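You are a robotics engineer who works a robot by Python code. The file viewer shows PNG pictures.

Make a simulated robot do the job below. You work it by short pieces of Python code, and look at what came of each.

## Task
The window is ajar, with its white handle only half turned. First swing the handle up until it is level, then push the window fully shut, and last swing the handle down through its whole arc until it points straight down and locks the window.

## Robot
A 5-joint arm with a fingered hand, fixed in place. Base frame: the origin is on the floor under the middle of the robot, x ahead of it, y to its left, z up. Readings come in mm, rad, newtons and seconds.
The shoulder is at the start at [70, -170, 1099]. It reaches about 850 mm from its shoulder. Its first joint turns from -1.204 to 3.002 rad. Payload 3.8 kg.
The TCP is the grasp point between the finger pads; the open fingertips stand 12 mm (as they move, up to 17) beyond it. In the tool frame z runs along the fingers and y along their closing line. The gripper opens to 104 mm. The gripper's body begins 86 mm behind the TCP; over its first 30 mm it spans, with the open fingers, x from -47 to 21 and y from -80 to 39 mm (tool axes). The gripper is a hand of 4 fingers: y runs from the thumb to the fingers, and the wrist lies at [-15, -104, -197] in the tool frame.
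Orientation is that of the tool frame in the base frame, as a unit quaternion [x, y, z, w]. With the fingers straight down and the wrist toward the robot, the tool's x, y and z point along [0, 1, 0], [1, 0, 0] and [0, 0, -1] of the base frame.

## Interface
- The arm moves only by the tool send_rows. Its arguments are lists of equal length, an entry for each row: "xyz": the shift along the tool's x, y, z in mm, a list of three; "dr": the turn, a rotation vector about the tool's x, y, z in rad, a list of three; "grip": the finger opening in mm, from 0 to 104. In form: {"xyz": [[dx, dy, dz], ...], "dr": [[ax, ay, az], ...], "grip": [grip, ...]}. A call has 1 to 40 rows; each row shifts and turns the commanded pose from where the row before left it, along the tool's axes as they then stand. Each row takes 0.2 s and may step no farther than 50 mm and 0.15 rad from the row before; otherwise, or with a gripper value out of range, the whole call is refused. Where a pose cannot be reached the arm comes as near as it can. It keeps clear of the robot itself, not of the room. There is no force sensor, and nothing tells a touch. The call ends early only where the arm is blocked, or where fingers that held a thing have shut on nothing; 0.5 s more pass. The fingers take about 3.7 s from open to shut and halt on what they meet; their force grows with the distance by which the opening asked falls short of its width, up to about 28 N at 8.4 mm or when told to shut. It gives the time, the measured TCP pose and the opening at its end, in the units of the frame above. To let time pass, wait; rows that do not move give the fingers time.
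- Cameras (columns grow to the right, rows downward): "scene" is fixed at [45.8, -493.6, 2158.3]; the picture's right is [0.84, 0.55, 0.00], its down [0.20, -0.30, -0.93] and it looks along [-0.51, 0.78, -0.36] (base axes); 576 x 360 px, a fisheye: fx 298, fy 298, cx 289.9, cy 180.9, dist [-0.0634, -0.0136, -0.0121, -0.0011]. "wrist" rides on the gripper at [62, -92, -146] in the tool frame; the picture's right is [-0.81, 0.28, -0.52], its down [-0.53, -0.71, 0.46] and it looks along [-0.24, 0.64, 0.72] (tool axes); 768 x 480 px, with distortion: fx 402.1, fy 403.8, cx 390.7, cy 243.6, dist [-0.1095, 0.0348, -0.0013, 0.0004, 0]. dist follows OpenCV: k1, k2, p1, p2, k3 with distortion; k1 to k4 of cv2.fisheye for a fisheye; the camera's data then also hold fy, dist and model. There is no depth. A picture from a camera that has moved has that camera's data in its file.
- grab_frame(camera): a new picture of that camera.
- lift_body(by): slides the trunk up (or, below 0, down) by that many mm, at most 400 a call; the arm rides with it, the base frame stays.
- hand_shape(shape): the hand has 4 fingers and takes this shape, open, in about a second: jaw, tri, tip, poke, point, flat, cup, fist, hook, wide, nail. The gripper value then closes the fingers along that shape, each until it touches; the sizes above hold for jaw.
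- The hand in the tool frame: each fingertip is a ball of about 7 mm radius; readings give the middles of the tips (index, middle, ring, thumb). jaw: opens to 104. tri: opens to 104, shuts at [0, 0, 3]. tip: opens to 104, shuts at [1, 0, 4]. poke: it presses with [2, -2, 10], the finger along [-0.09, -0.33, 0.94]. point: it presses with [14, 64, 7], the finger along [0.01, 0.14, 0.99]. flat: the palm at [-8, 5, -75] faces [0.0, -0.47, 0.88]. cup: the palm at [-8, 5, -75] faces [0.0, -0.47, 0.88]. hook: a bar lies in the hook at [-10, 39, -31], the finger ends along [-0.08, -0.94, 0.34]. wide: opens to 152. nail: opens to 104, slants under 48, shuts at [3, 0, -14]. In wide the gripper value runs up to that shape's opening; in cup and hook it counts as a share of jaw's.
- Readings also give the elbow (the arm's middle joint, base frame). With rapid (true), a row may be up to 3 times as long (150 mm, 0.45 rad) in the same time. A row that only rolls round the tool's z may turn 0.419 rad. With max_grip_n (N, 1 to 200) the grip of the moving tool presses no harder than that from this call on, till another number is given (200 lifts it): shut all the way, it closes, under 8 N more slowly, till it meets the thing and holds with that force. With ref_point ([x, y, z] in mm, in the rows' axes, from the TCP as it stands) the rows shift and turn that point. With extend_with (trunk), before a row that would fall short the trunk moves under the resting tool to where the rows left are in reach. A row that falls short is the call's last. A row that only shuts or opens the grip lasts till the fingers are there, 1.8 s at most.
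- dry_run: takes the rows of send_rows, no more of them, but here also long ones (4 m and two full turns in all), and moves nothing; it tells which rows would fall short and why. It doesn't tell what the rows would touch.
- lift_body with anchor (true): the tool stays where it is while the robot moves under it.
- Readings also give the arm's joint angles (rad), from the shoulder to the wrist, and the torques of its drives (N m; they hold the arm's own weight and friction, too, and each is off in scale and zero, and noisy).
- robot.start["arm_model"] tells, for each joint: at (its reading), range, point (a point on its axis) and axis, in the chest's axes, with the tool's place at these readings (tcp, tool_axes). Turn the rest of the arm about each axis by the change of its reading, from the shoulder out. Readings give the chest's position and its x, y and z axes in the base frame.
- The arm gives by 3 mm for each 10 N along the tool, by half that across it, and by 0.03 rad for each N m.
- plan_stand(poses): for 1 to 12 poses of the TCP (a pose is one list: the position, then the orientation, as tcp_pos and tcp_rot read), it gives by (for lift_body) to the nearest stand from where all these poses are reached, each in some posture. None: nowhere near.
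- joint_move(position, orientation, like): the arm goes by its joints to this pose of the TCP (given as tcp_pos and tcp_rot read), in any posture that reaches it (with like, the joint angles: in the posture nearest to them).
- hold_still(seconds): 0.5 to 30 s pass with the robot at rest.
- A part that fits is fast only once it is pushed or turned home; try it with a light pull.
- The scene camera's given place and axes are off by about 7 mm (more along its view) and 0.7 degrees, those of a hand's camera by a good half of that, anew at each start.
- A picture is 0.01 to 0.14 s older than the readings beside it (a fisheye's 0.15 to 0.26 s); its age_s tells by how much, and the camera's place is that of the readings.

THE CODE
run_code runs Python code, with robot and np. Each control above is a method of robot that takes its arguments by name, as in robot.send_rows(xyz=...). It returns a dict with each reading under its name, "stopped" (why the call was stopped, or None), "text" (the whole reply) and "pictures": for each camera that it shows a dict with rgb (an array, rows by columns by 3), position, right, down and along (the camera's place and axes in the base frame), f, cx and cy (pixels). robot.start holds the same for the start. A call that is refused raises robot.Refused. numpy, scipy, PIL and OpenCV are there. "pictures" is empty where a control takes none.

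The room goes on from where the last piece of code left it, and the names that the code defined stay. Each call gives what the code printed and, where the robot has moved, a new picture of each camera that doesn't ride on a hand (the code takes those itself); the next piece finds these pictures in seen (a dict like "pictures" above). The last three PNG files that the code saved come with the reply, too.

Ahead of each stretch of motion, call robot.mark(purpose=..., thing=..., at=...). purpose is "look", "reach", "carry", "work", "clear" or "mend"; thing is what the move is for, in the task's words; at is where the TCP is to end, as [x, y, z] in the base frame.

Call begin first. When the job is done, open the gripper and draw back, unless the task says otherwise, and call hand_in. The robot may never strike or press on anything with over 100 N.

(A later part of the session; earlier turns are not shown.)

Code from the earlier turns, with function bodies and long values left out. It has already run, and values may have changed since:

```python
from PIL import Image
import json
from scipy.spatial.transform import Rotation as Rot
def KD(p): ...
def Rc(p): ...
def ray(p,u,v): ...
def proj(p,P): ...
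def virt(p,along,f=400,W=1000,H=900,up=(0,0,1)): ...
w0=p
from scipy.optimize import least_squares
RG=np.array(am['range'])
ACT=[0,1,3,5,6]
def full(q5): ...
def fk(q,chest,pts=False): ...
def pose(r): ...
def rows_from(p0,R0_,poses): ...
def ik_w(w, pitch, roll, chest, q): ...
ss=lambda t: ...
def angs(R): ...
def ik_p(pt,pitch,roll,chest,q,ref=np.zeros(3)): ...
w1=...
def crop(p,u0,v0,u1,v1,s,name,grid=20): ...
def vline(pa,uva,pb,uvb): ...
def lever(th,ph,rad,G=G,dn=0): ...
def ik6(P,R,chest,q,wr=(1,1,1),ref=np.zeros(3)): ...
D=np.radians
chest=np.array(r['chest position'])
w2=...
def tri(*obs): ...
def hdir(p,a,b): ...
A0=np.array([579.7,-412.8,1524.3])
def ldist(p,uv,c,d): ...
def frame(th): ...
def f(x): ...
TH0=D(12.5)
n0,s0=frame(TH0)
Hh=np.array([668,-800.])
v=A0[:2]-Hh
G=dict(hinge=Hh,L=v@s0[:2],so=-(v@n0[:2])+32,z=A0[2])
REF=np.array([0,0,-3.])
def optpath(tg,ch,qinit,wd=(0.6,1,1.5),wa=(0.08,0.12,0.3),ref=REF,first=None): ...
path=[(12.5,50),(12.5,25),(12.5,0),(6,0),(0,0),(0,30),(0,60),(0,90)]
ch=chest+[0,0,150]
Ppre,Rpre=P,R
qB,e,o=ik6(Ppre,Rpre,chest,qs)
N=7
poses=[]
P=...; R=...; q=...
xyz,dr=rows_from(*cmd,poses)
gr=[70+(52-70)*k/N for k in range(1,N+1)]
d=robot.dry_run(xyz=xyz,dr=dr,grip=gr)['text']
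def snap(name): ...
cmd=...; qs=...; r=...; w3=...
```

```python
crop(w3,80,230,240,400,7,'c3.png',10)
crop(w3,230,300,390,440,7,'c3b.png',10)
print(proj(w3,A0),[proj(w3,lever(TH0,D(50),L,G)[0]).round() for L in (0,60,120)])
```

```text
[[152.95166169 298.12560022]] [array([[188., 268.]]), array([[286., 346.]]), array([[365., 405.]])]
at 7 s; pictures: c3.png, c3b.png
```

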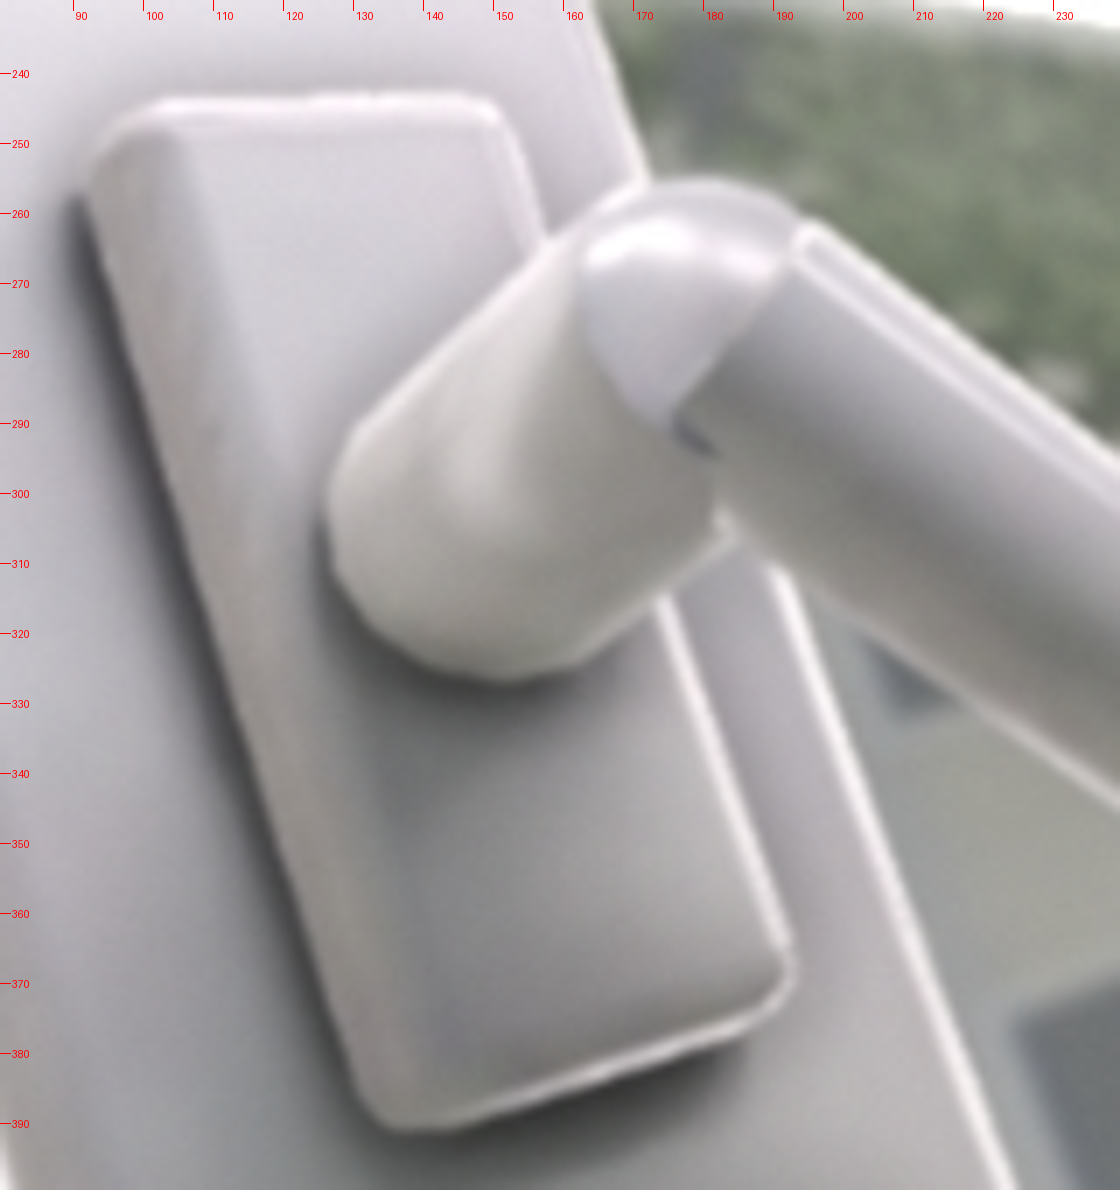

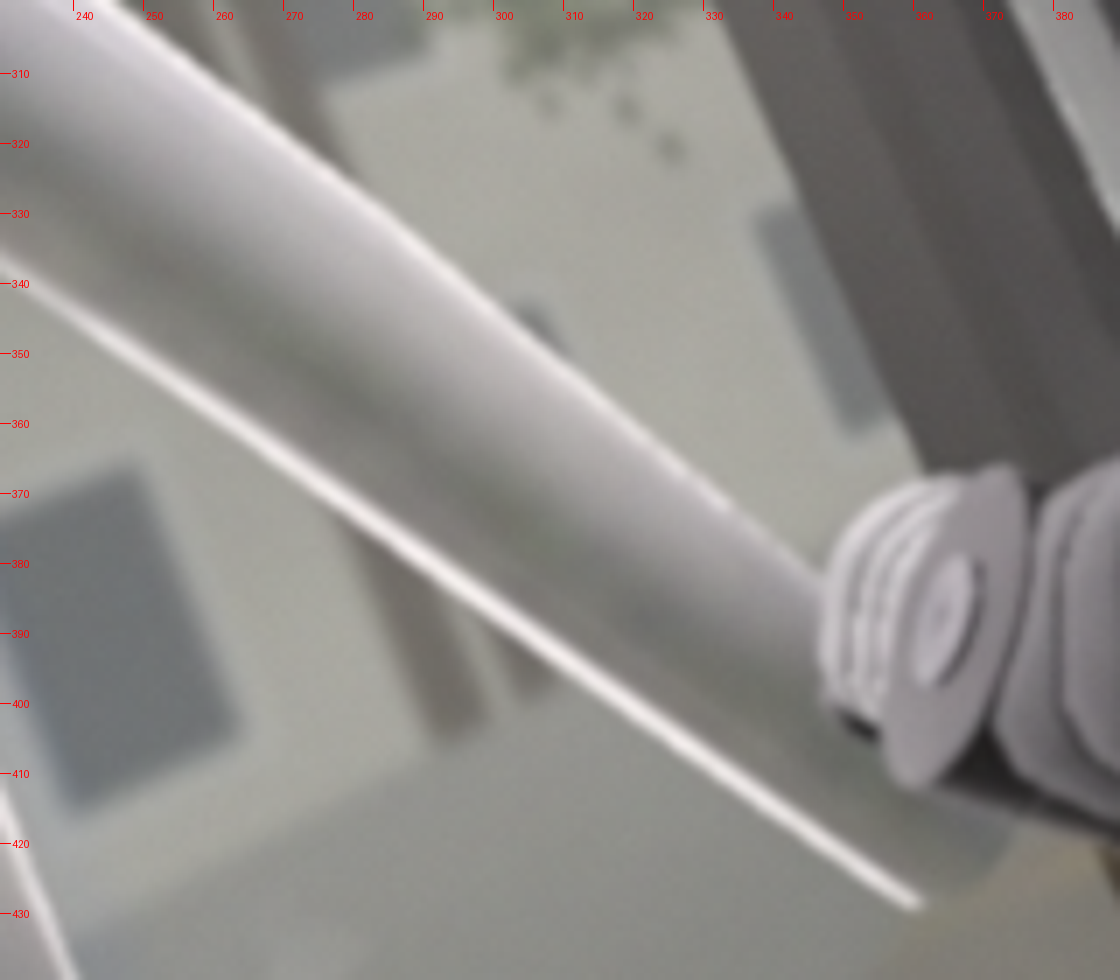

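```python
def corr(p,c):
    q=dict(p);M=Rc(p);u,_,v=np.linalg.svd(M);M=u@v
    q['position']=p['position']+M@c[3:6];M2=M@Rot.from_rotvec(c[:3]).as_matrix()
    q['right'],q['down'],q['along']=M2.T;return q
W={0:w0,1:w1,2:w2,3:w3}
neck=[(1,(742,160.5)),(1,(767,161.5)),(1,(728,187.5)),(1,(755,190.3)),(2,(355,241)),(2,(368,232.5)),(2,(362,269)),(2,(373,262)),(3,(131,289.5)),(3,(157,264)),(3,(163,324)),(3,(183,308))]
lev=[(2,(373.5,262)),(2,(396,288.5)),(2,(420,316)),(2,(385,237.5)),(2,(405,261.5)),(2,(430,293)),(1,(758.5,195)),(1,(755,220)),
     (3,(197,261.5)),(3,(246,300)),(3,(281,326)),(3,(311,350.5)),(3,(345,380)),(3,(203,321)),(3,(239,345.5)),(3,(280,375)),(3,(309,395.5)),(3,(360,430))]
ros=[(3,(103,245),1,1),(3,(151,244),-1,1),(3,(194,372),-1,-1),(3,(139,389),1,-1),(2,(327,226),1,1),(2,(349,229.5),-1,1),(2,(366,303),-1,-1),(2,(345,304),1,-1),(1,(739.5,130),1,1),(1,(748,148),-1,1)]
vert=[[(0,(400,471)),(0,(620,453)),(1,(758,0)),(1,(662,184)),(1,(520,436)),(2,(292,250)),(2,(325,400))]]
r3=r;P3,R3=pose(r3)
def lres(p,uv,c,d,n,a,b):
    e=ray(p,*uv);m=np.cross(e,d);m/=np.linalg.norm(m)
    return abs((c-p['position'])@m)-np.hypot(a*(m@np.cross(n,d)),b*(m@n))
def f(x):
    A=x[:3];th,so,ph,a,b,rn,hw,hh=x[3:11];cc=x[11:17];vl=x[17:19]
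    V={k:corr(p,cc) for k,p in W.items()};n,s=frame(th)
    c=A-so*n;d=-np.cos(ph)*s+np.sin(ph)*np.array([0,0,-1.])
    o=[(abs(ldist(V[k],uv,A,n))-rn)/.5 for k,uv in neck]
    o+=[lres(V[k],uv,c,d,n,a,b)/.5 for k,uv in lev]
    for k,uv,i,j in ros:o+=list((proj(V[k],A+i*hw*s+[0,0,j*hh])[0]-uv)/2)
    o+=[ldist(V[k],uv,np.r_[vl,0],np.array([0,0,1.]))/1.5 for k,uv in vert[0]]
    o+=list((proj(V[3],P3+np.array(r3['fingertips'][:2])@R3.T)-[[396,263],[422,279]]).ravel()/3)
    o+=list(cc[:3]/0.006)+list(cc[3:]/3)+[(th-D(12.3))/D(1)]
    return np.array(o)
s=least_squares(f,np.r_[A0,TH0,32,D(50),10,8,11,14,32,np.zeros(6),596,-372],x_scale='jac')
x=s.x;print('A',x[:3].round(1),'th',np.degrees(x[3]),'so',x[4],'ph',np.degrees(x[5]),x[6:11].round(1),'cam',np.degrees(x[11:14]).round(2),x[14:17].round(1),x[17:].round(1));print(s.fun.round(1))
CC=x[11:17];A0=x[:3];TH0=x[3];SO=x[4];PH0=x[5];LA,LB=x[6:8];HW,HH=x[9:11];n0,s0=frame(TH0)
c=A0-SO*n0;d=-np.cos(PH0)*s0+np.sin(PH0)*np.array([0,0,-1.])
for L in (110,120,130):print(L,proj(corr(w3,CC),c+L*d))
V={k:corr(p,CC) for k,p in W.items()}
print('hinge',vline(V[2],(598,476),V[3],(548,468)),tri((V[2],(597,472)),(V[3],(546,463))))
print('mullion',vline(V[1],(650,52),V[2],(253,270)))
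print('top',hdir(V[2],(353.5,0),(395.5,35)),hdir(V[2],(371,0),(406,31)),'ceil',hdir(V[2],(525,0),(665,112)),'fixed rail',hdir(V[0],(0,112),(358,325)))
```

```text
A [ 573.9 -404.2 1517.3] th 11.22452861080369 so 33.764749036592335 ph 50.29866987291937 [ 8.3  9.4 10.6 12.3 33.8] cam [-0.19 -0.14 -0.02] [ 0.7  0.1 -3.1] [ 595.1 -370.6]
[ 0.   0.5  0.1  0.1  0.7  0.2 -0.5 -0.7 -0.2 -0.1 -0.1 -0.1  0.9  0.7
 -0.3 -0.   0.4 -0.6  0.8 -1.4  0.1  0.5  1.5  0.6 -2.3  0.7 -0.5 -0.3
 -0.2 -0.5 -2.2 -0.2 -0.6 -0.4 -0.6 -0.9  1.4 -1.3 -0.8 -0.7 -0.9 -0.2
  0.7  0.2  0.  -0.5  0.5 -0.7 -0.8  0.1 -0.2 -0.1 -0.2  0.   0.6 -0.
 -0.2 -0.2  0.5  0.3  0.4 -0.5 -0.4 -0.   0.2  0.  -1.  -1.1]
110 [[357.38683915 407.88416052]]
120 [[369.95826783 416.80251675]]
130 [[382.03055818 425.3135545 ]]
hinge [ 727.84808883 -897.44573577] (array([ 658.2231811 , -784.35873992, 1240.72615148]), [array([ 1.3, -0.1]), array([-1.3,  0.3])])
mullion [ 689.26283011 -374.65826335]
top 12.519380616507888 12.773016432024919 ceil -0.5704396557410397 fixed rail 0.45599458600994247
at 7 s; pictures: none, as the robot has not moved
```

```python
C0=A0-SO*n0
def setG(C0,th,Hh):
    n,s=frame(th);v=C0[:2]-Hh
    return dict(hinge=np.array(Hh,float),L=v@s[:2],so=-(v@n[:2]),z=C0[2])
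TH0=D(12.2);G=setG(C0,TH0,np.array([658,-784.]));print(C0,G)
robot.mark(purpose='reach',thing='window handle',at=cmd[0].round().tolist())
r=robot.lift_body(by=150,anchor=True);print(r['text'])
print(pose(r)[0]-cmd[0],np.degrees(Rot.from_matrix(cmd[1].T@pose(r)[1]).as_rotvec()))
chest=np.array(r['chest position']);qs=np.array(r['joint angles'])[ACT]
print(fk(qs,chest)[0]-pose(r)[0])
w4=snap('w4')
```

```text
[ 540.82502682 -410.80519574 1517.34853221] {'hinge': array([ 658., -784.]), 'L': np.float64(389.52851070924964), 'so': np.float64(35.66336515050848), 'z': np.float64(1517.3485322097736)}
time_s: 8.3
tcp_pos: [506.0, -477.2, 1467.1]
tcp_rot: [0.691, 0.178, 0.632, 0.301]
opening: 51.8
shape: jaw
fingertips: [[5.6, 32.8, 4.4], [-11.6, 33.5, 3.6], [-26.5, 34.1, 0.2], [0.4, -33.5, 2.9]]
joint angles: [1.426, 0.759, 0.0, 1.845, 0.0, -1.36, 1.077]
joint torques: [14.32, 1.06, -0.69, 1.16, -0.03, 0.95, -0.03]
elbow: [318.9, -404.0, 1110.0]
out of reach, approached as far as the arm can: row 1
trunk travel left (down, up): [-569.0, 371.0]
chest position: [-0.9, -0.8, 1115.7]
chest axes: [[1.0, 0.0, 0.0001], [0.0, 1.0, 0.0002], [-0.0001, -0.0002, 1.0]]
[0.66305579 2.12355115 1.02022208] [-0.46169889  0.11017539 -0.06732168]
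[-1.52844266 -0.94818657 -0.14829113]
at 8 s; pictures: scene, w4.png
```

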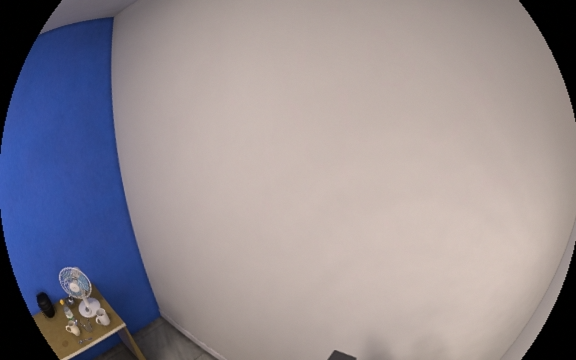

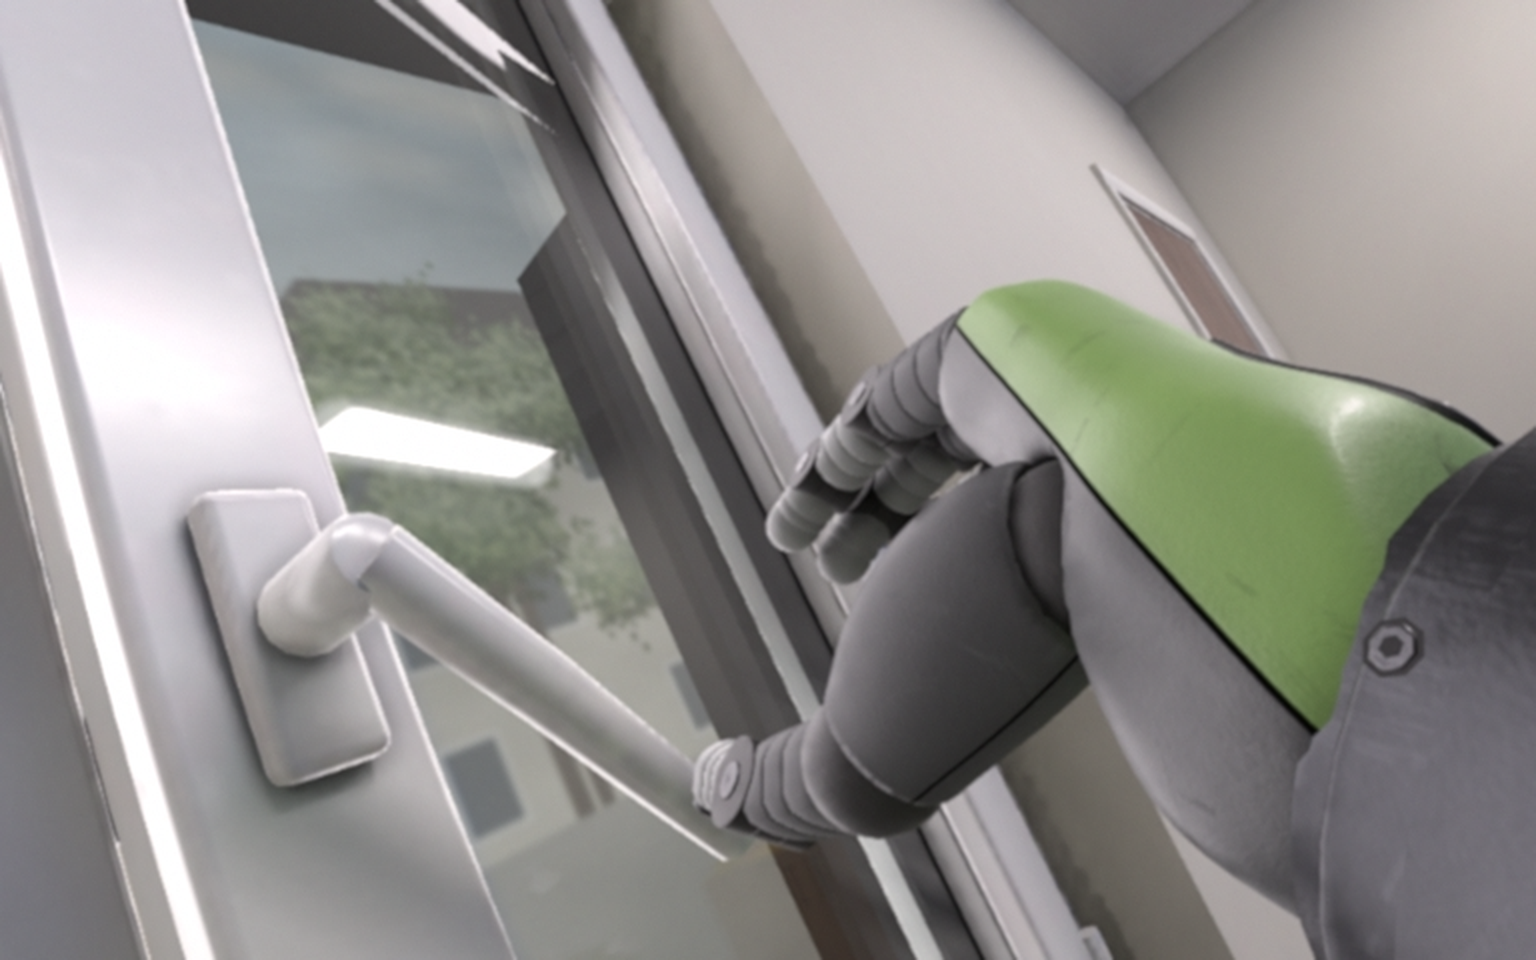

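```python
REF=np.array([0,0,-5.])
chest0=np.array([0.2,0.1,1099.9])
path=[(12.2,50),(12.2,25),(12.2,0),(6,0),(0,0),(0,30),(0,60),(0,90)]
for lift in (-60,18,60,110,150):
  for wd in ((0.6,1,1.5),(0.3,1,1.5)):
    ch=chest0+[0,0,lift]
    tg=[lever(D(a),D(b),80,G) for a,b in path]
    qi=[ik6(P,R,ch,np.array([1.0,0.6,1.5,-0.8,0.]),ref=REF)[0] for P,R in tg]
    Q,O,c=optpath(tg,ch,qi,ref=REF,wd=wd);print('lift',lift,wd,c)
    for pa,q,o in zip(path,Q,O):print('  ',pa,q.round(2),o.round())
```

```text
lift -60 (0.6, 1, 1.5) 276.40056636045273
   (12.2, 50) [ 2.01  0.49  1.13 -1.55  0.64] [  9. -24.   7.]
   (12.2, 25) [ 1.92  0.51  1.21 -1.24  0.34] [  4. -29.   8.]
   (12.2, 0) [ 1.81  0.53  1.25 -0.83  0.09] [ -3. -38.  11.]
   (6, 0) [ 1.87  0.47  1.11 -0.81  0.  ] [  2. -32.   9.]
   (0, 0) [ 1.98  0.43  0.89 -0.79 -0.09] [  9. -25.   7.]
   (0, 30) [ 2.02  0.44  0.88 -1.12  0.37] [ 16. -15.   5.]
   (0, 60) [ 2.01  0.42  0.92 -1.39  0.86] [ 20. -13.   4.]
   (0, 90) [ 2.02  0.37  0.95 -1.6   1.37] [ 20. -13.   4.]
lift -60 (0.3, 1, 1.5) 168.19481043155918
   (12.2, 50) [ 1.79  0.54  1.41 -1.38  0.88] [ -5. -15.   7.]
   (12.2, 25) [ 1.62  0.61  1.43 -0.81  0.74] [-18. -16.   7.]
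   (12.2, 0) [1.6  0.62 1.11 0.05 0.61] [-37. -18.   8.]
   (6, 0) [1.65 0.55 1.04 0.01 0.43] [-31. -18.   8.]
   (0, 0) [ 1.71  0.49  0.96 -0.08  0.26] [-24. -17.   9.]
   (0, 30) [ 1.87  0.46  1.07 -1.02  0.51] [  7. -11.   7.]
   (0, 60) [ 1.96  0.43  1.01 -1.37  0.93] [ 17. -10.   6.]
   (0, 90) [ 1.98  0.38  1.01 -1.6   1.43] [ 19. -10.   6.]
lift 18 (0.6, 1, 1.5) 188.249994026118
   (12.2, 50) [ 1.52  0.63  1.69 -1.44  0.97] [ -8. -19.   5.]
   (12.2, 25) [ 1.38  0.72  1.66 -0.92  0.83] [-15. -22.   6.]
   (12.2, 0) [ 1.33  0.76  1.46 -0.28  0.67] [-23. -25.   7.]
   (6, 0) [ 1.4   0.66  1.41 -0.36  0.46] [-18. -24.   7.]
   (0, 0) [ 1.49  0.57  1.32 -0.47  0.27] [-10. -22.   7.]
   (0, 30) [ 1.58  0.54  1.4  -1.09  0.6 ] [  5. -15.   5.]
   (0, 60) [ 1.65  0.49  1.4  -1.46  1.01] [ 13. -13.   4.]
   (0, 90) [ 1.71  0.42  1.37 -1.72  1.46] [ 14. -13.   4.]
lift 18 (0.3, 1, 1.5) 97.84629046520455
   (12.2, 50) [ 1.44  0.66  1.74 -1.33  1.07] [-11. -15.   4.]
   (12.2, 25) [ 1.3   0.77  1.65 -0.75  0.97] [-19. -15.   4.]
   (12.2, 0) [1.32 0.78 1.35 0.   0.79] [-30. -16.   5.]
   (6, 0) [ 1.37  0.68  1.29 -0.04  0.58] [-27. -16.   5.]
   (0, 0) [ 1.43  0.6   1.23 -0.1   0.4 ] [-22. -16.   5.]
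   (0, 30) [ 1.53  0.55  1.43 -1.    0.65] [  2. -13.   4.]
   (0, 60) [ 1.63  0.49  1.42 -1.44  1.02] [ 12. -12.   3.]
   (0, 90) [ 1.7   0.42  1.38 -1.71  1.46] [ 14. -12.   3.]
lift 60 (0.6, 1, 1.5) 132.8993328934612
   (12.2, 50) [ 1.32  0.71  1.84 -1.38  1.12] [-11. -18.   4.]
   (12.2, 25) [ 1.19  0.84  1.76 -0.84  1.02] [-15. -19.   4.]
   (12.2, 0) [ 1.17  0.88  1.54 -0.22  0.83] [-21. -21.   5.]
   (6, 0) [ 1.25  0.75  1.49 -0.29  0.6 ] [-18. -21.   5.]
   (0, 0) [ 1.33  0.64  1.42 -0.39  0.39] [-12. -20.   5.]
   (0, 30) [ 1.4   0.6   1.55 -1.04  0.71] [  3. -15.   4.]
   (0, 60) [ 1.48  0.53  1.56 -1.45  1.08] [ 10. -13.   3.]
   (0, 90) [ 1.57  0.44  1.53 -1.74  1.5 ] [ 12. -13.   3.]
lift 60 (0.3, 1, 1.5) 71.44023944596756
   (12.2, 50) [ 1.25  0.75  1.86 -1.27  1.23] [-13. -13.   3.]
   (12.2, 25) [ 1.13  0.89  1.74 -0.7   1.14] [-17. -14.   3.]
   (12.2, 0) [ 1.17  0.88  1.45 -0.01  0.91] [-25. -15.   3.]
   (6, 0) [ 1.23  0.76  1.4  -0.06  0.69] [-24. -15.   3.]
   (0, 0) [ 1.3   0.67  1.33 -0.12  0.49] [-20. -15.   4.]
   (0, 30) [ 1.36  0.62  1.56 -0.95  0.76] [ -0. -12.   3.]
   (0, 60) [ 1.46  0.54  1.58 -1.42  1.1 ] [  9. -12.   2.]
   (0, 90) [ 1.55  0.45  1.55 -1.72  1.51] [ 12. -11.   2.]
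lift 110 (0.6, 1, 1.5) 83.28646980772041
   (12.2, 50) [ 1.09  0.83  1.96 -1.3   1.33] [-12. -17.   3.]
   (12.2, 25) [ 0.96  1.    1.84 -0.76  1.26] [-12. -17.   3.]
   (12.2, 0) [ 0.98  1.03  1.61 -0.2   1.01] [-15. -18.   3.]
   (6, 0) [ 1.07  0.86  1.58 -0.27  0.75] [-14. -18.   3.]
   (0, 0) [ 1.16  0.73  1.51 -0.35  0.52] [-10. -18.   4.]
   (0, 30) [ 1.21  0.67  1.67 -0.98  0.84] [  2. -14.   3.]
   (0, 60) [ 1.3   0.58  1.71 -1.42  1.18] [  8. -13.   2.]
   (0, 90) [ 1.4   0.48  1.69 -1.74  1.56] [ 10. -13.   2.]
lift 110 (0.3, 1, 1.5) 49.075132759036485
   (12.2, 50) [ 1.01  0.89  1.97 -1.18  1.47] [-14. -12.   2.]
   (12.2, 25) [ 0.9   1.07  1.81 -0.63  1.38] [-13. -12.   2.]
   (12.2, 0) [ 0.98  1.03  1.54 -0.03  1.08] [-18. -12.   2.]
   (6, 0) [ 1.06  0.88  1.5  -0.08  0.83] [-18. -12.   2.]
   (0, 0) [ 1.14  0.75  1.44 -0.13  0.61] [-16. -12.   2.]
   (0, 30) [ 1.17  0.7   1.67 -0.88  0.91] [ -1. -11.   2.]
   (0, 60) [ 1.26  0.6   1.73 -1.36  1.22] [  6. -10.   2.]
   (0, 90) [ 1.37  0.49  1.72 -1.7   1.59] [  9. -10.   2.]
lift 150 (0.6, 1, 1.5) 76.97721704322338
   (12.2, 50) [ 0.17  1.95  1.99 -0.89  2.79] [-4. -9.  1.]
   (12.2, 25) [ 0.68  1.28  1.83 -0.53  1.66] [ -6. -10.   2.]
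   (12.2, 0) [ 0.81  1.19  1.61 -0.06  1.24] [ -9. -11.   2.]
   (6, 0) [ 0.92  0.97  1.6  -0.17  0.93] [-11. -12.   2.]
   (0, 0) [ 1.02  0.82  1.55 -0.25  0.68] [-10. -13.   3.]
   (0, 30) [ 1.04  0.76  1.74 -0.87  1.01] [  1. -11.   2.]
   (0, 60) [ 1.12  0.65  1.82 -1.32  1.32] [  6. -10.   2.]
   (0, 90) [ 1.24  0.51  1.82 -1.69  1.67] [  8. -10.   2.]
lift 150 (0.3, 1, 1.5) 47.94824466519715
   (12.2, 50) [ 0.27  1.81  1.96 -0.73  2.66] [ 0. -5.  1.]
   (12.2, 25) [ 0.64  1.34  1.79 -0.41  1.76] [-4. -6.  1.]
   (12.2, 0) [0.82 1.17 1.54 0.08 1.27] [-11.  -7.   1.]
   (6, 0) [0.92 0.97 1.52 0.   0.99] [-14.  -7.   2.]
   (0, 0) [ 1.01  0.83  1.47 -0.05  0.75] [-15.  -8.   2.]
   (0, 30) [ 0.99  0.8   1.73 -0.76  1.09] [-1. -7.  1.]
   (0, 60) [ 1.07  0.67  1.83 -1.24  1.39] [ 5. -6.  1.]
   (0, 90) [ 1.19  0.53  1.85 -1.62  1.71] [ 7. -6.  1.]
at 8 s; pictures: none, as the robot has not moved
```

```python
import re
def dtips(v,g):
    t=robot.dry_run(xyz=[list(v)],dr=[[0,0,0]],grip=[g])['text']
    m=re.search(r'\(base frame\): (\[\[.*?\]\])',t)
    return (np.array(json.loads(m.group(1))) if m else None),t
def getcmd(r,g):
    cols=[];mid=[]
    for i in range(3):
        v=np.zeros(3);v[i]=1500
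        a,t=dtips(v,g);b,_=dtips(-v,g)
        if a is None: print(t);return None
        cols.append((a-b).mean(0)/3000);mid.append(((a+b)/2).mean(0))
    u,_,v=np.linalg.svd(np.array(cols).T);R=u@v
    return np.mean(mid,0)-R@np.mean(r['fingertips'],0),R
print(dtips([0,0,0],52)[1])
c2=getcmd(r,52)
if c2 is not None:
    print('vs old cmd',c2[0]-cmd[0],np.degrees(Rot.from_matrix(cmd[1].T@c2[1]).as_rotvec()))
    print('vs measured',c2[0]-pose(r)[0],np.degrees(Rot.from_matrix(pose(r)[1].T@c2[1]).as_rotvec()))
    for l in (0,15.8,18):print(l,ik6(*c2,chest0+[0,0,l],qs))
```

```text
every row is in reach
fingertips at the last pose, as now bent (base frame): [[506.0, -500.0, 1492.0], [504.0, -510.0, 1479.0], [498.0, -520.0, 1467.0], [513.0, -453.0, 1445.0]]
vs old cmd [0.50613834 1.78372528 0.26064998] [-0.32108452 -0.19797401  0.10747344]
vs measured [-0.15691745 -0.33982587 -0.7595721 ] [ 0.140627   -0.30876853  0.17368733]
0 (array([ 1.48857318,  0.72644508,  1.79662255, -1.36025636,  1.02630708]), np.float64(0.00017951134062701098), array([ 0.4421388 ,  0.31866942, -0.21209137]))
15.8 (array([ 1.42710984,  0.75829209,  1.84395637, -1.36427848,  1.07725575]), np.float64(2.9768572334932824e-06), array([-0.00753418, -0.00490684,  0.00327288]))
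18 (array([ 1.41836554,  0.76295143,  1.85036498, -1.36457462,  1.08471102]), np.float64(2.7033078319015038e-05), array([-0.06869019, -0.04406214,  0.02940155]))
at 8 s; pictures: scene
```

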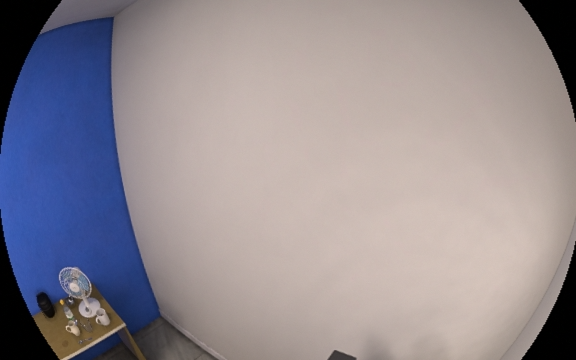

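```python
cmd=c2;chest=chest0+[0,0,16.5]
qs=ik6(*cmd,chest,qs)[0]
tg=[lever(D(a),D(b),80,G) for a,b in path]
qi=[ik6(P,R,chest,np.array([1.0,0.6,1.5,-0.8,0.]),ref=REF)[0] for P,R in tg]
Q,O,c=optpath(tg,chest,qi,ref=REF,wd=(0.42,1,1.5),wa=(0.08,0.15,0.5))
for pa,q,o in zip(path,Q,O):print('  ',pa,q.round(2),o.round())
def run(Qs,gr,purpose,thing,go=True,**kw):
    global cmd,qs,r
    poses=[fk(q,chest) for q in Qs]
    xyz,dr=rows_from(*cmd,poses)
    print('max step',np.linalg.norm(xyz,axis=1).max().round(1),np.linalg.norm(dr,axis=1).max().round(3))
    gr=[float(g) for g in (gr if hasattr(gr,'__len__') else [gr]*len(Qs))]
    d=robot.dry_run(xyz=xyz,dr=dr,grip=gr)['text'];print(d)
    if go and d.startswith('every row'):
        robot.mark(purpose=purpose,thing=thing,at=poses[-1][0].round().tolist())
        r=robot.send_rows(xyz=xyz,dr=dr,grip=gr,**kw);print(r['text'])
        cmd=poses[-1];qs=np.array(Qs[-1])
        print('meas-cmd',(pose(r)[0]-cmd[0]).round(1),np.degrees(Rot.from_matrix(cmd[1].T@pose(r)[1]).as_rotvec()).round(2))
        return True
N=6
Qs=[qs+(Q[0]-qs)*ss(k/N) for k in range(1,N+1)]
Pl,Rl=tg[0]
for q in Qs:
    P,R=fk(q,chest);print(((P+np.array(r['fingertips'])@R.T-Pl)@Rl).round().tolist())
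if run(Qs,[52,52,50,47,44,44],'reach','window handle'):
    w5=snap('w5');r5=r
```

```text
(12.2, 50) [ 1.44  0.66  1.74 -1.31  1.05] [-12. -15.   2.]
   (12.2, 25) [ 1.31  0.77  1.65 -0.73  0.93] [-19. -16.   2.]
   (12.2, 0) [1.32 0.77 1.35 0.   0.74] [-30. -18.   3.]
   (6, 0) [ 1.38  0.68  1.29 -0.04  0.54] [-27. -18.   3.]
   (0, 0) [ 1.44  0.6   1.23 -0.12  0.35] [-21. -18.   4.]
   (0, 30) [ 1.52  0.56  1.43 -0.97  0.63] [  1. -13.   2.]
   (0, 60) [ 1.62  0.49  1.43 -1.41  1.  ] [ 11. -12.   1.]
   (0, 90) [ 1.69  0.42  1.4  -1.69  1.44] [ 14. -11.   1.]
[[8.0, 44.0, -48.0], [-8.0, 44.0, -54.0], [-21.0, 42.0, -61.0], [2.0, -20.0, -32.0]]
[[7.0, 43.0, -38.0], [-9.0, 42.0, -44.0], [-23.0, 41.0, -51.0], [1.0, -22.0, -23.0]]
[[5.0, 40.0, -25.0], [-11.0, 40.0, -30.0], [-24.0, 39.0, -37.0], [-0.0, -25.0, -11.0]]
[[4.0, 38.0, -11.0], [-12.0, 37.0, -16.0], [-26.0, 36.0, -24.0], [-1.0, -27.0, 1.0]]
[[3.0, 35.0, -1.0], [-13.0, 35.0, -6.0], [-27.0, 34.0, -13.0], [-1.0, -30.0, 11.0]]
[[3.0, 34.0, 4.0], [-14.0, 34.0, -2.0], [-27.0, 33.0, -9.0], [-2.0, -31.0, 14.0]]
max step 13.2 0.023
every row is in reach
fingertips at the last pose, as now bent (base frame): [[560.0, -484.0, 1481.0], [558.0, -495.0, 1468.0], [552.0, -505.0, 1456.0], [561.0, -436.0, 1434.0]]
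time_s: 10.0
tcp_pos: [556.2, -462.2, 1457.7]
tcp_rot: [0.703, 0.204, 0.629, 0.263]
opening: 43.1
shape: jaw
fingertips: [[6.0, 28.7, 4.4], [-10.6, 29.2, 3.7], [-27.1, 29.9, -0.3], [0.1, -29.1, 3.3]]
joint angles: [1.438, 0.663, 0.0, 1.735, 0.0, -1.302, 1.047]
joint torques: [14.42, 1.4, -0.38, 2.45, 0.02, 1.06, 0.0]
elbow: [338.4, -377.9, 1109.0]
joints allow a turn about the tool's z of: [0.0, 0.0]
trunk travel left (down, up): [-569.0, 371.0]
chest position: [-0.7, -0.7, 1115.7]
chest axes: [[1.0, 0.0, 0.0], [0.0, 1.0, 0.0002], [0.0, -0.0002, 1.0]]
meas-cmd [-0.4 -0.6  2. ] [-0.13  0.23  0.03]
at 10 s; pictures: scene, w5.png
```

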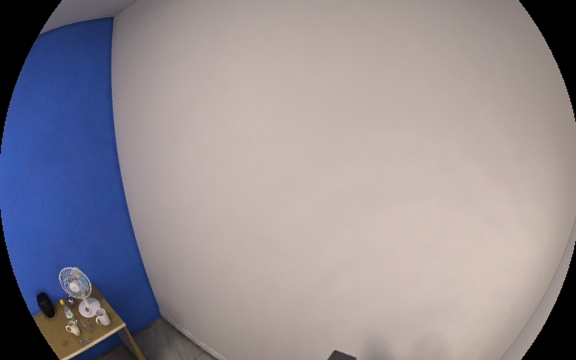

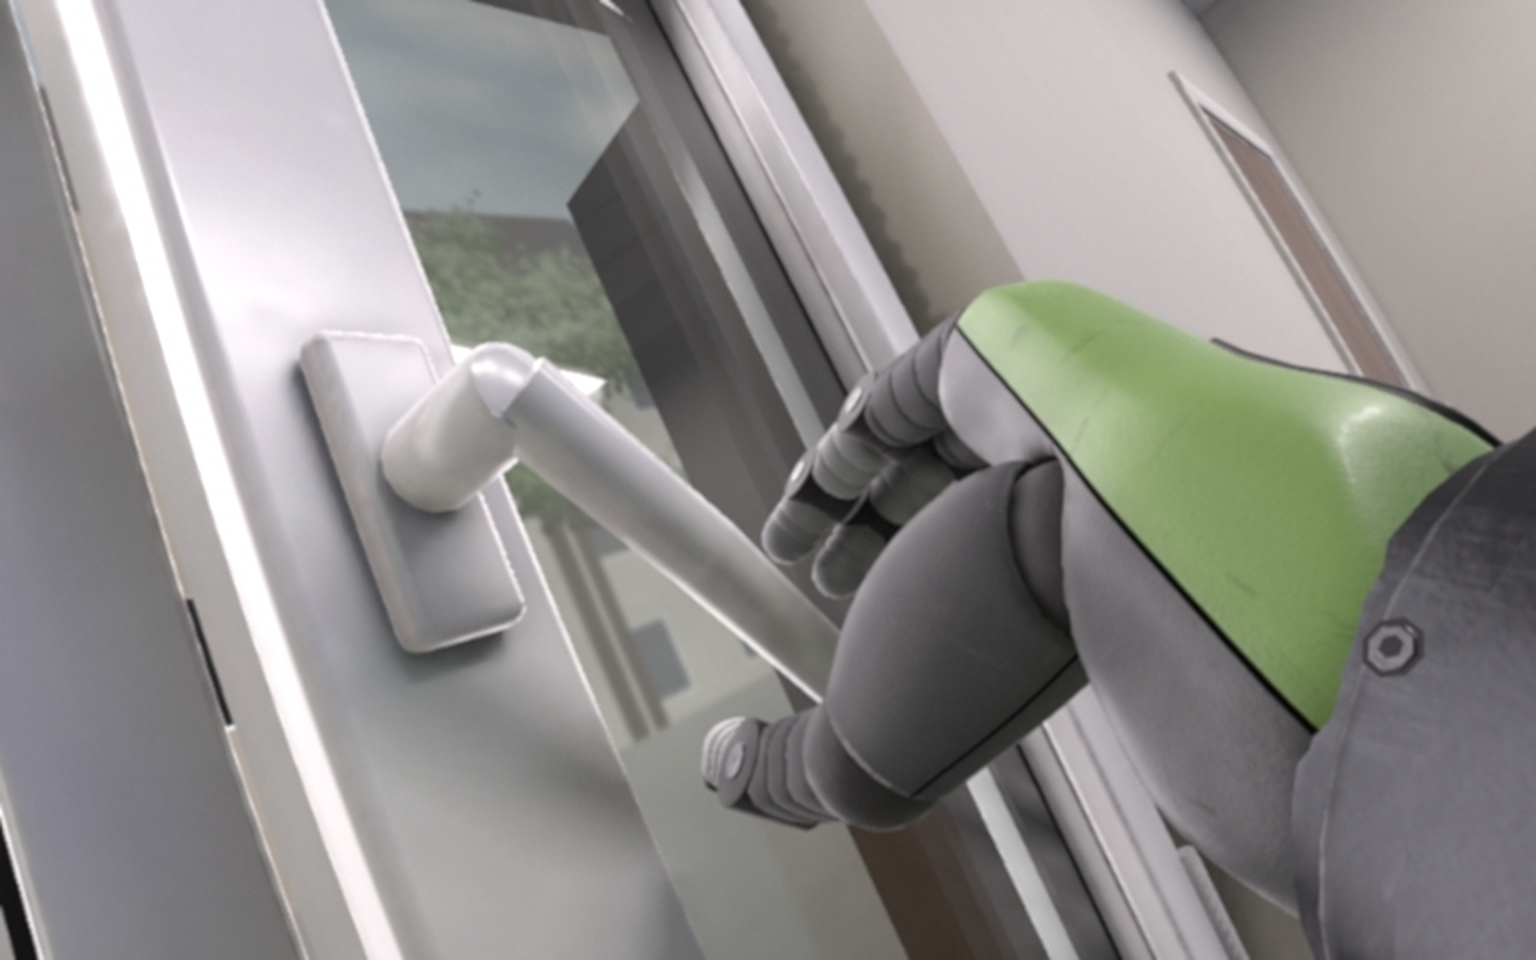

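```python
def overlay(w,th,ph,box,s,name,G_=None):
    from PIL import ImageDraw
    G_=G_ or G
    im=crop(w,*box,s,name,10);d=ImageDraw.Draw(im);p=corr(w,CC)
    def pl(Ps,col):
        uv=(proj(p,np.array(Ps))-box[:2]+.5)*s;d.line([tuple(a) for a in uv],fill=col)
    c,Rl=lever(th,ph,0,G_);n,sv=frame(th);A=c+SO*n
    pl([A+i*HW*sv+[0,0,j*HH] for i,j in ((1,1),(-1,1),(-1,-1),(1,-1),(1,1))],'lime')
    pl([A,c]+[c-L*Rl[:,0] for L in range(10,121,10)],'red')
    for cc,rad,a,b in [(A,10.6,0,1),(c,9,1,2),(c-60*Rl[:,0],9,1,2),(c-120*Rl[:,0],9,1,2)]:
        pl([cc+rad*(np.cos(t)*Rl[:,a]+np.sin(t)*Rl[:,b]) for t in np.linspace(0,2*np.pi,25)],'cyan')
    im.save(name)
overlay(w5,TH0,PH0,(130,150,440,400),5,'o5.png')
crop(w5,140,155,300,335,7,'c5.png',10)
```

```text
at 10 s; pictures: o5.png, c5.png
```

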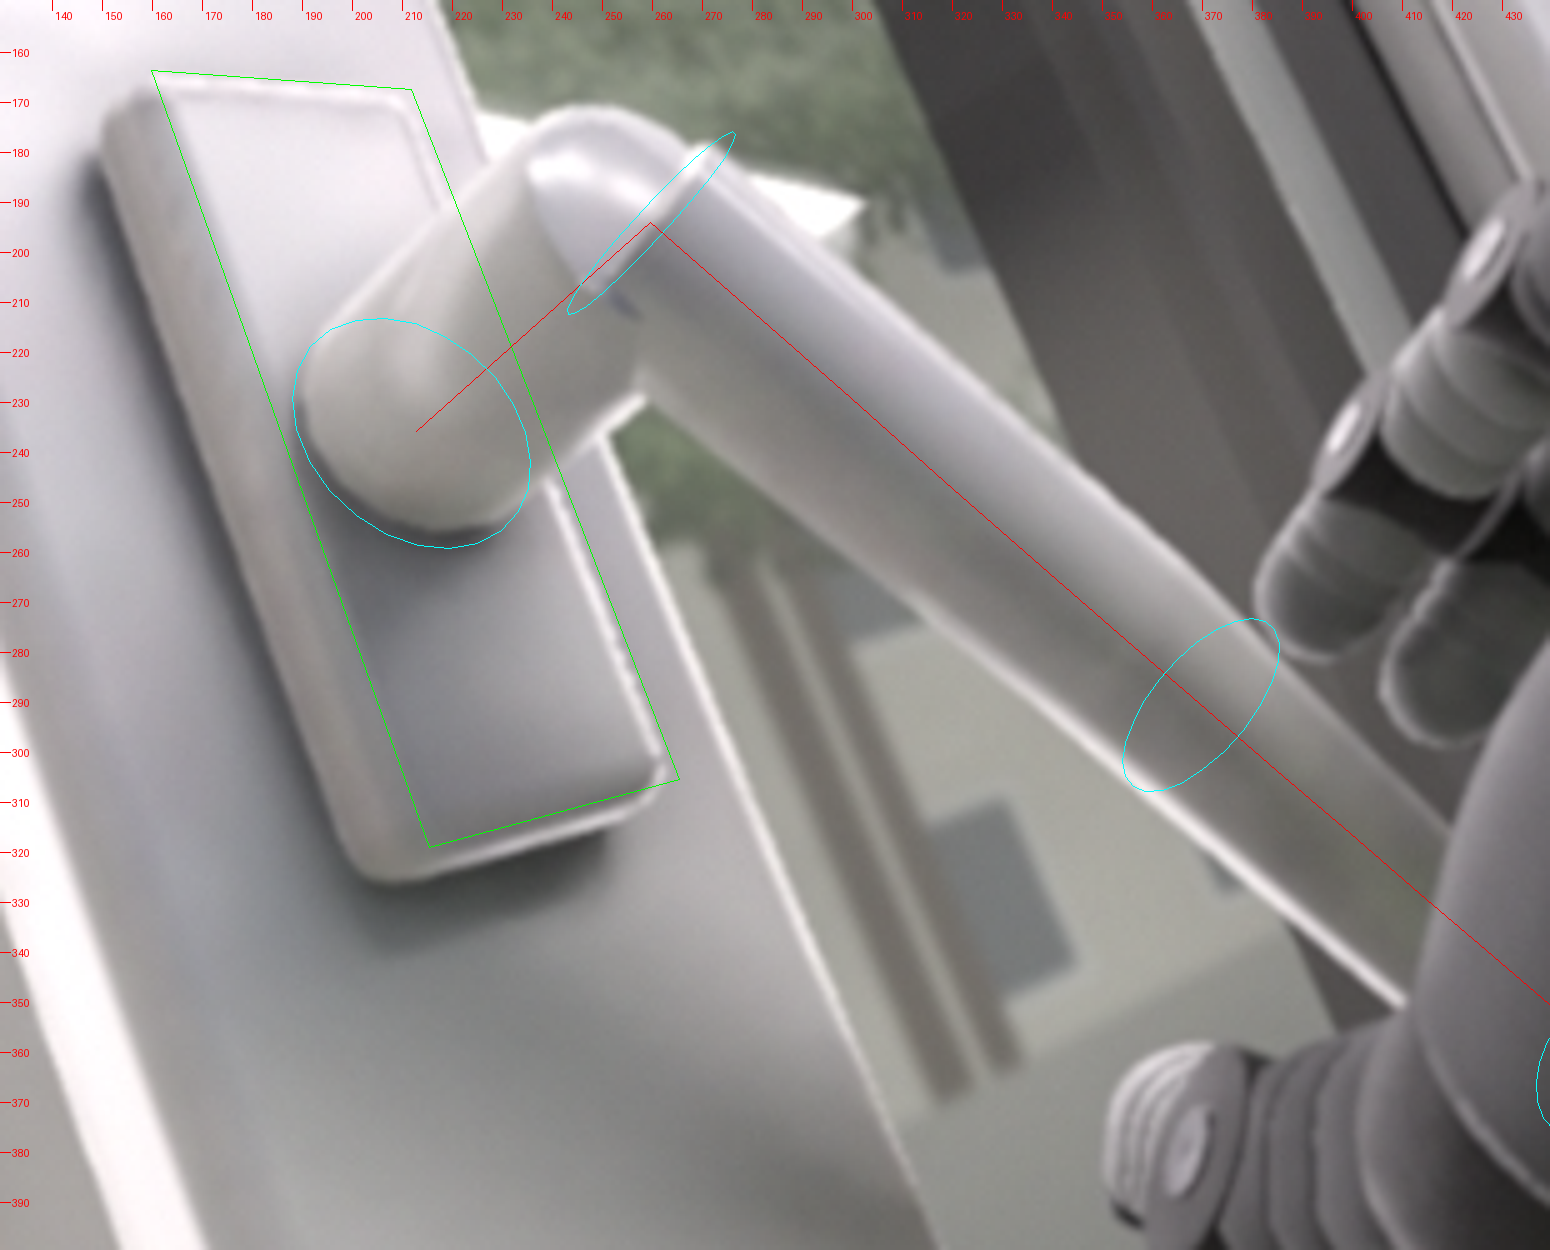

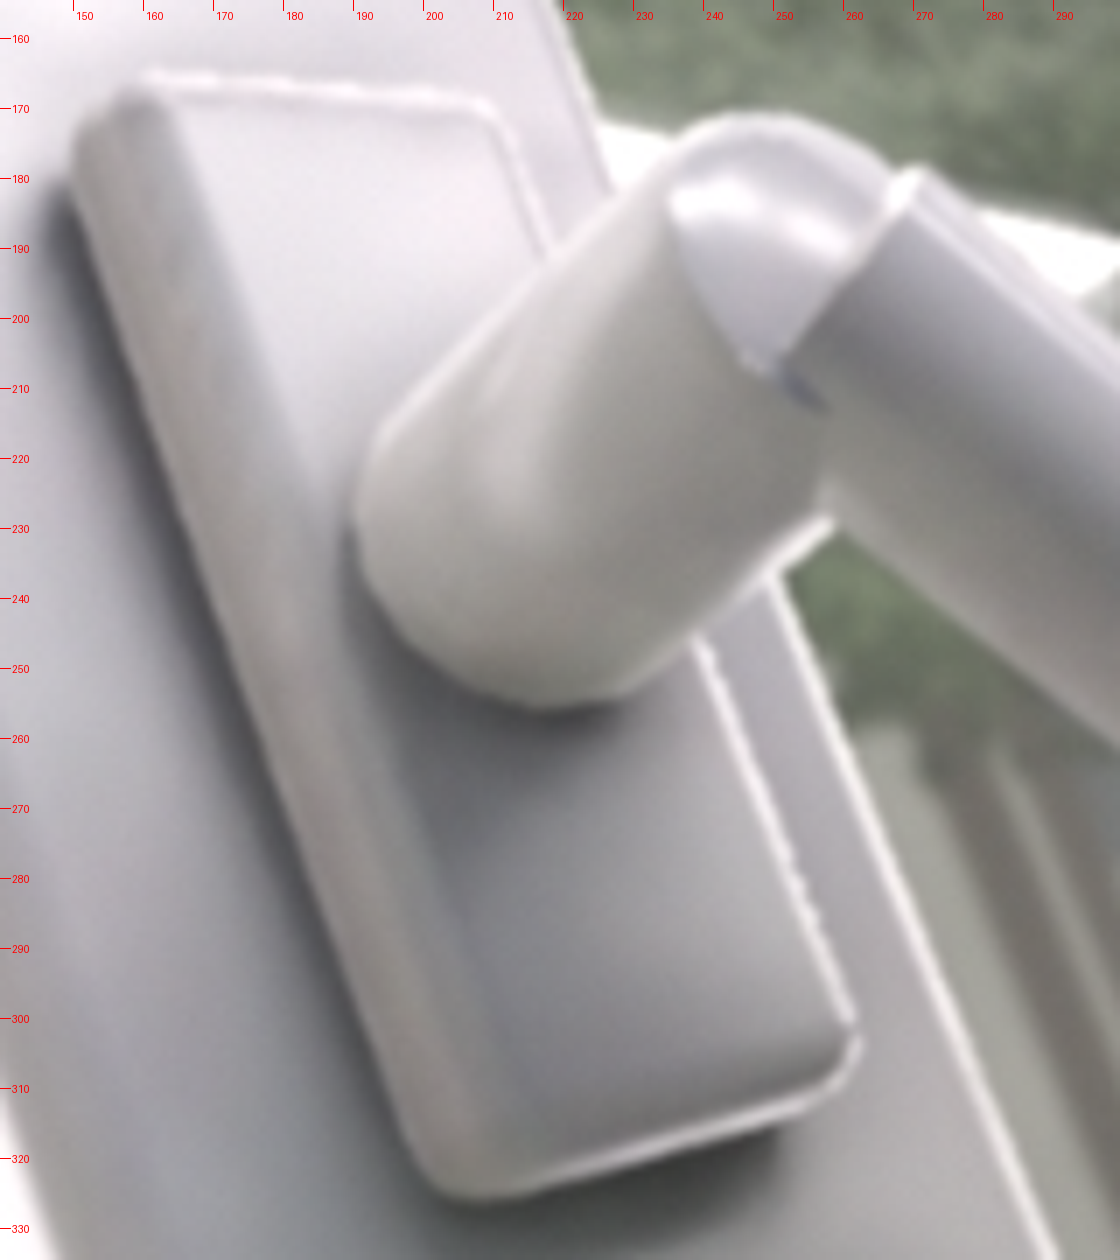

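```python
W[5]=w5
neck+=[(5,(195,213.5)),(5,(218,192)),(5,(229,253)),(5,(249,236))]
lev+=[(5,(272,178.5)),(5,(320,222.5)),(5,(360,256.5)),(5,(400,297)),(5,(418,315)),(5,(260,230)),(5,(299,261.5)),(5,(350,303)),(5,(409,351))]
ros+=[(5,(161,166),1,1),(5,(210,169),-1,1),(5,(263,307),-1,-1),(5,(212,323),1,-1)]
s=least_squares(f,x,x_scale='jac')
x=s.x;print('A',x[:3].round(1),'th',np.degrees(x[3]),'so',x[4],'ph',np.degrees(x[5]),x[6:11].round(1),'cam',np.degrees(x[11:14]).round(2),x[14:17].round(1),x[17:].round(1));print(s.fun.round(1))
print(np.sqrt(np.diag(np.linalg.inv(s.jac.T@s.jac))).round(3))
n_,s_=frame(x[3]);c=x[:3]-x[4]*n_;d=-np.cos(x[5])*s_+np.sin(x[5])*np.array([0,0,-1.])
P,R=pose(r5)
for L in (0,74,80,91,107):print(L,((c+L*d-P)@R).round(1))
print('hinge',tri((corr(w2,CC),(597,472)),(corr(w3,CC),(546,463)),(corr(w5,CC),(592,423))))
```

```text
A [ 575.5 -403.7 1518.1] th 12.241371106501465 so 34.71968811793856 ph 50.15725346189282 [ 8.5  9.2 10.7 12.5 34.7] cam [-0.32 -0.89 -0.09] [ 4.5 -0.9 -5.7] [ 593.8 -368.7]
[-0.5  0.3  0.4  0.   0.5  0.1  0.1 -0.4 -0.1  0.2  0.8  0.6  1.4  0.4
 -1.7 -2.   1.   0.4 -1.   0.7  1.4  0.9  1.5 -1.   0.1  0.9  2.1  1.4
 -1.3  1.4 -0.  -0.1 -0.2 -0.9 -0.3 -0.6  0.7 -2.3 -3.7  0.2 -0.3 -0.6
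 -0.5 -1.8 -0.5 -0.6 -0.5 -1.1 -1.   1.3 -1.7 -1.1 -0.9 -1.3 -0.3  0.2
  0.6 -0.5 -0.2  0.5 -1.4 -0.9 -0.6 -1.2 -0.2  0.2 -0.   0.  -0.1  0.5
 -1.3 -0.6  0.1  0.8  0.2 -0.1  0.1 -0.6 -0.9  0.8 -0.5  0.6 -0.9 -2.6
 -0.3  1.5 -0.3 -1.9 -0.1]
[2.458e+00 2.096e+00 1.168e+00 1.000e-02 6.480e-01 8.000e-03 4.570e-01
 3.760e-01 1.390e-01 3.320e-01 4.020e-01 3.000e-03 2.000e-03 2.000e-03
 1.035e+00 9.320e-01 2.000e+00 2.245e+00 2.464e+00]
0 [ 76.6  -1.4 -24.5]
74 [ 5.2 -1.3 -5.3]
80 [-0.6 -1.3 -3.7]
91 [-11.2  -1.3  -0.9]
107 [-26.7  -1.3   3.3]
hinge (array([ 663.66413561, -791.54803884, 1237.8832604 ]), [array([0.7, 0.6]), array([-2.2, -0.1]), array([ 1.5, -0.4])])
at 10 s; pictures: none, as the robot has not moved
```

```python
CC=x[11:17];A0=x[:3];TH0=x[3];SO=x[4];PH0=x[5];HW,HH=x[9:11];n0,s0=frame(TH0)
C0=A0-SO*n0;G=setG(C0,TH0,np.array([661,-788.]));print(G)
REF=np.array([0,0,-7.5])
tg=[lever(TH0*a/12.2,D(b),80,G) for a,b in path]
Q,O,c=optpath(tg,chest,Q,ref=REF,wd=(0.42,1,1.5),wa=(0.08,0.15,0.7))
for pa,q,o in zip(path,Q,O):print('  ',pa,q.round(2),o.round())
print((fk(Q[0],chest)[0]-cmd[0])@cmd[1])
Qs=[qs+(Q[0]-qs)*t for t in (0.5,1,1,1)]
if run(Qs,[38,32,0,0],'reach','window handle'):
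    w6=snap('w6');r6=r
    overlay(w6,TH0,PH0,(130,150,440,400),5,'o6.png')
```

```text
{'hinge': array([ 661., -788.]), 'L': np.float64(393.69997695697907), 'so': np.float64(36.747708981739684), 'z': np.float64(1518.0920133827956)}
   (12.2, 50) [ 1.45  0.65  1.72 -1.31  1.01] [-11. -17.   1.]
   (12.2, 25) [ 1.32  0.76  1.63 -0.73  0.88] [-19. -18.   1.]
   (12.2, 0) [1.34 0.76 1.33 0.01 0.69] [-30. -20.   2.]
   (6, 0) [ 1.39  0.67  1.27 -0.03  0.49] [-27. -20.   2.]
   (0, 0) [ 1.46  0.58  1.21 -0.12  0.3 ] [-21. -20.   2.]
   (0, 30) [ 1.54  0.55  1.41 -0.97  0.59] [  2. -14.   1.]
   (0, 60) [ 1.63  0.49  1.4  -1.4   0.97] [ 11. -12.   1.]
   (0, 90) [ 1.7   0.42  1.37 -1.68  1.42] [ 14. -12.   0.]
[0.38857416 0.55410648 3.28324823]
max step 1.7 0.015
every row is in reach
fingertips at the last pose, as now bent (base frame): [[564.0, -481.0, 1479.0], [561.0, -492.0, 1466.0], [555.0, -503.0, 1455.0], [564.0, -441.0, 1437.0]]
time_s: 13.0
tcp_pos: [559.5, -461.5, 1456.7]
tcp_rot: [0.709, 0.212, 0.617, 0.268]
opening: 2.2
shape: jaw
fingertips: [[6.0, 5.7, 3.2], [-10.2, 3.8, 1.6], [-27.1, 7.0, -1.3], [-0.5, 0.5, -1.0]]
joint angles: [1.452, 0.653, 0.0, 1.717, 0.0, -1.306, 1.005]
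joint torques: [15.88, 0.66, -0.6, 2.49, -0.03, 0.77, 0.02]
elbow: [342.7, -374.8, 1115.4]
joints allow a turn about the tool's z of: [0.0, 0.0]
trunk travel left (down, up): [-569.0, 371.0]
chest position: [-0.5, -0.8, 1115.7]
chest axes: [[1.0, -0.0002, -0.0003], [0.0002, 1.0, 0.0003], [0.0003, -0.0003, 1.0]]
meas-cmd [-0.4  0.7  0.6] [0.06 0.12 0.06]
at 13 s; pictures: scene, w6.png, o6.png
```

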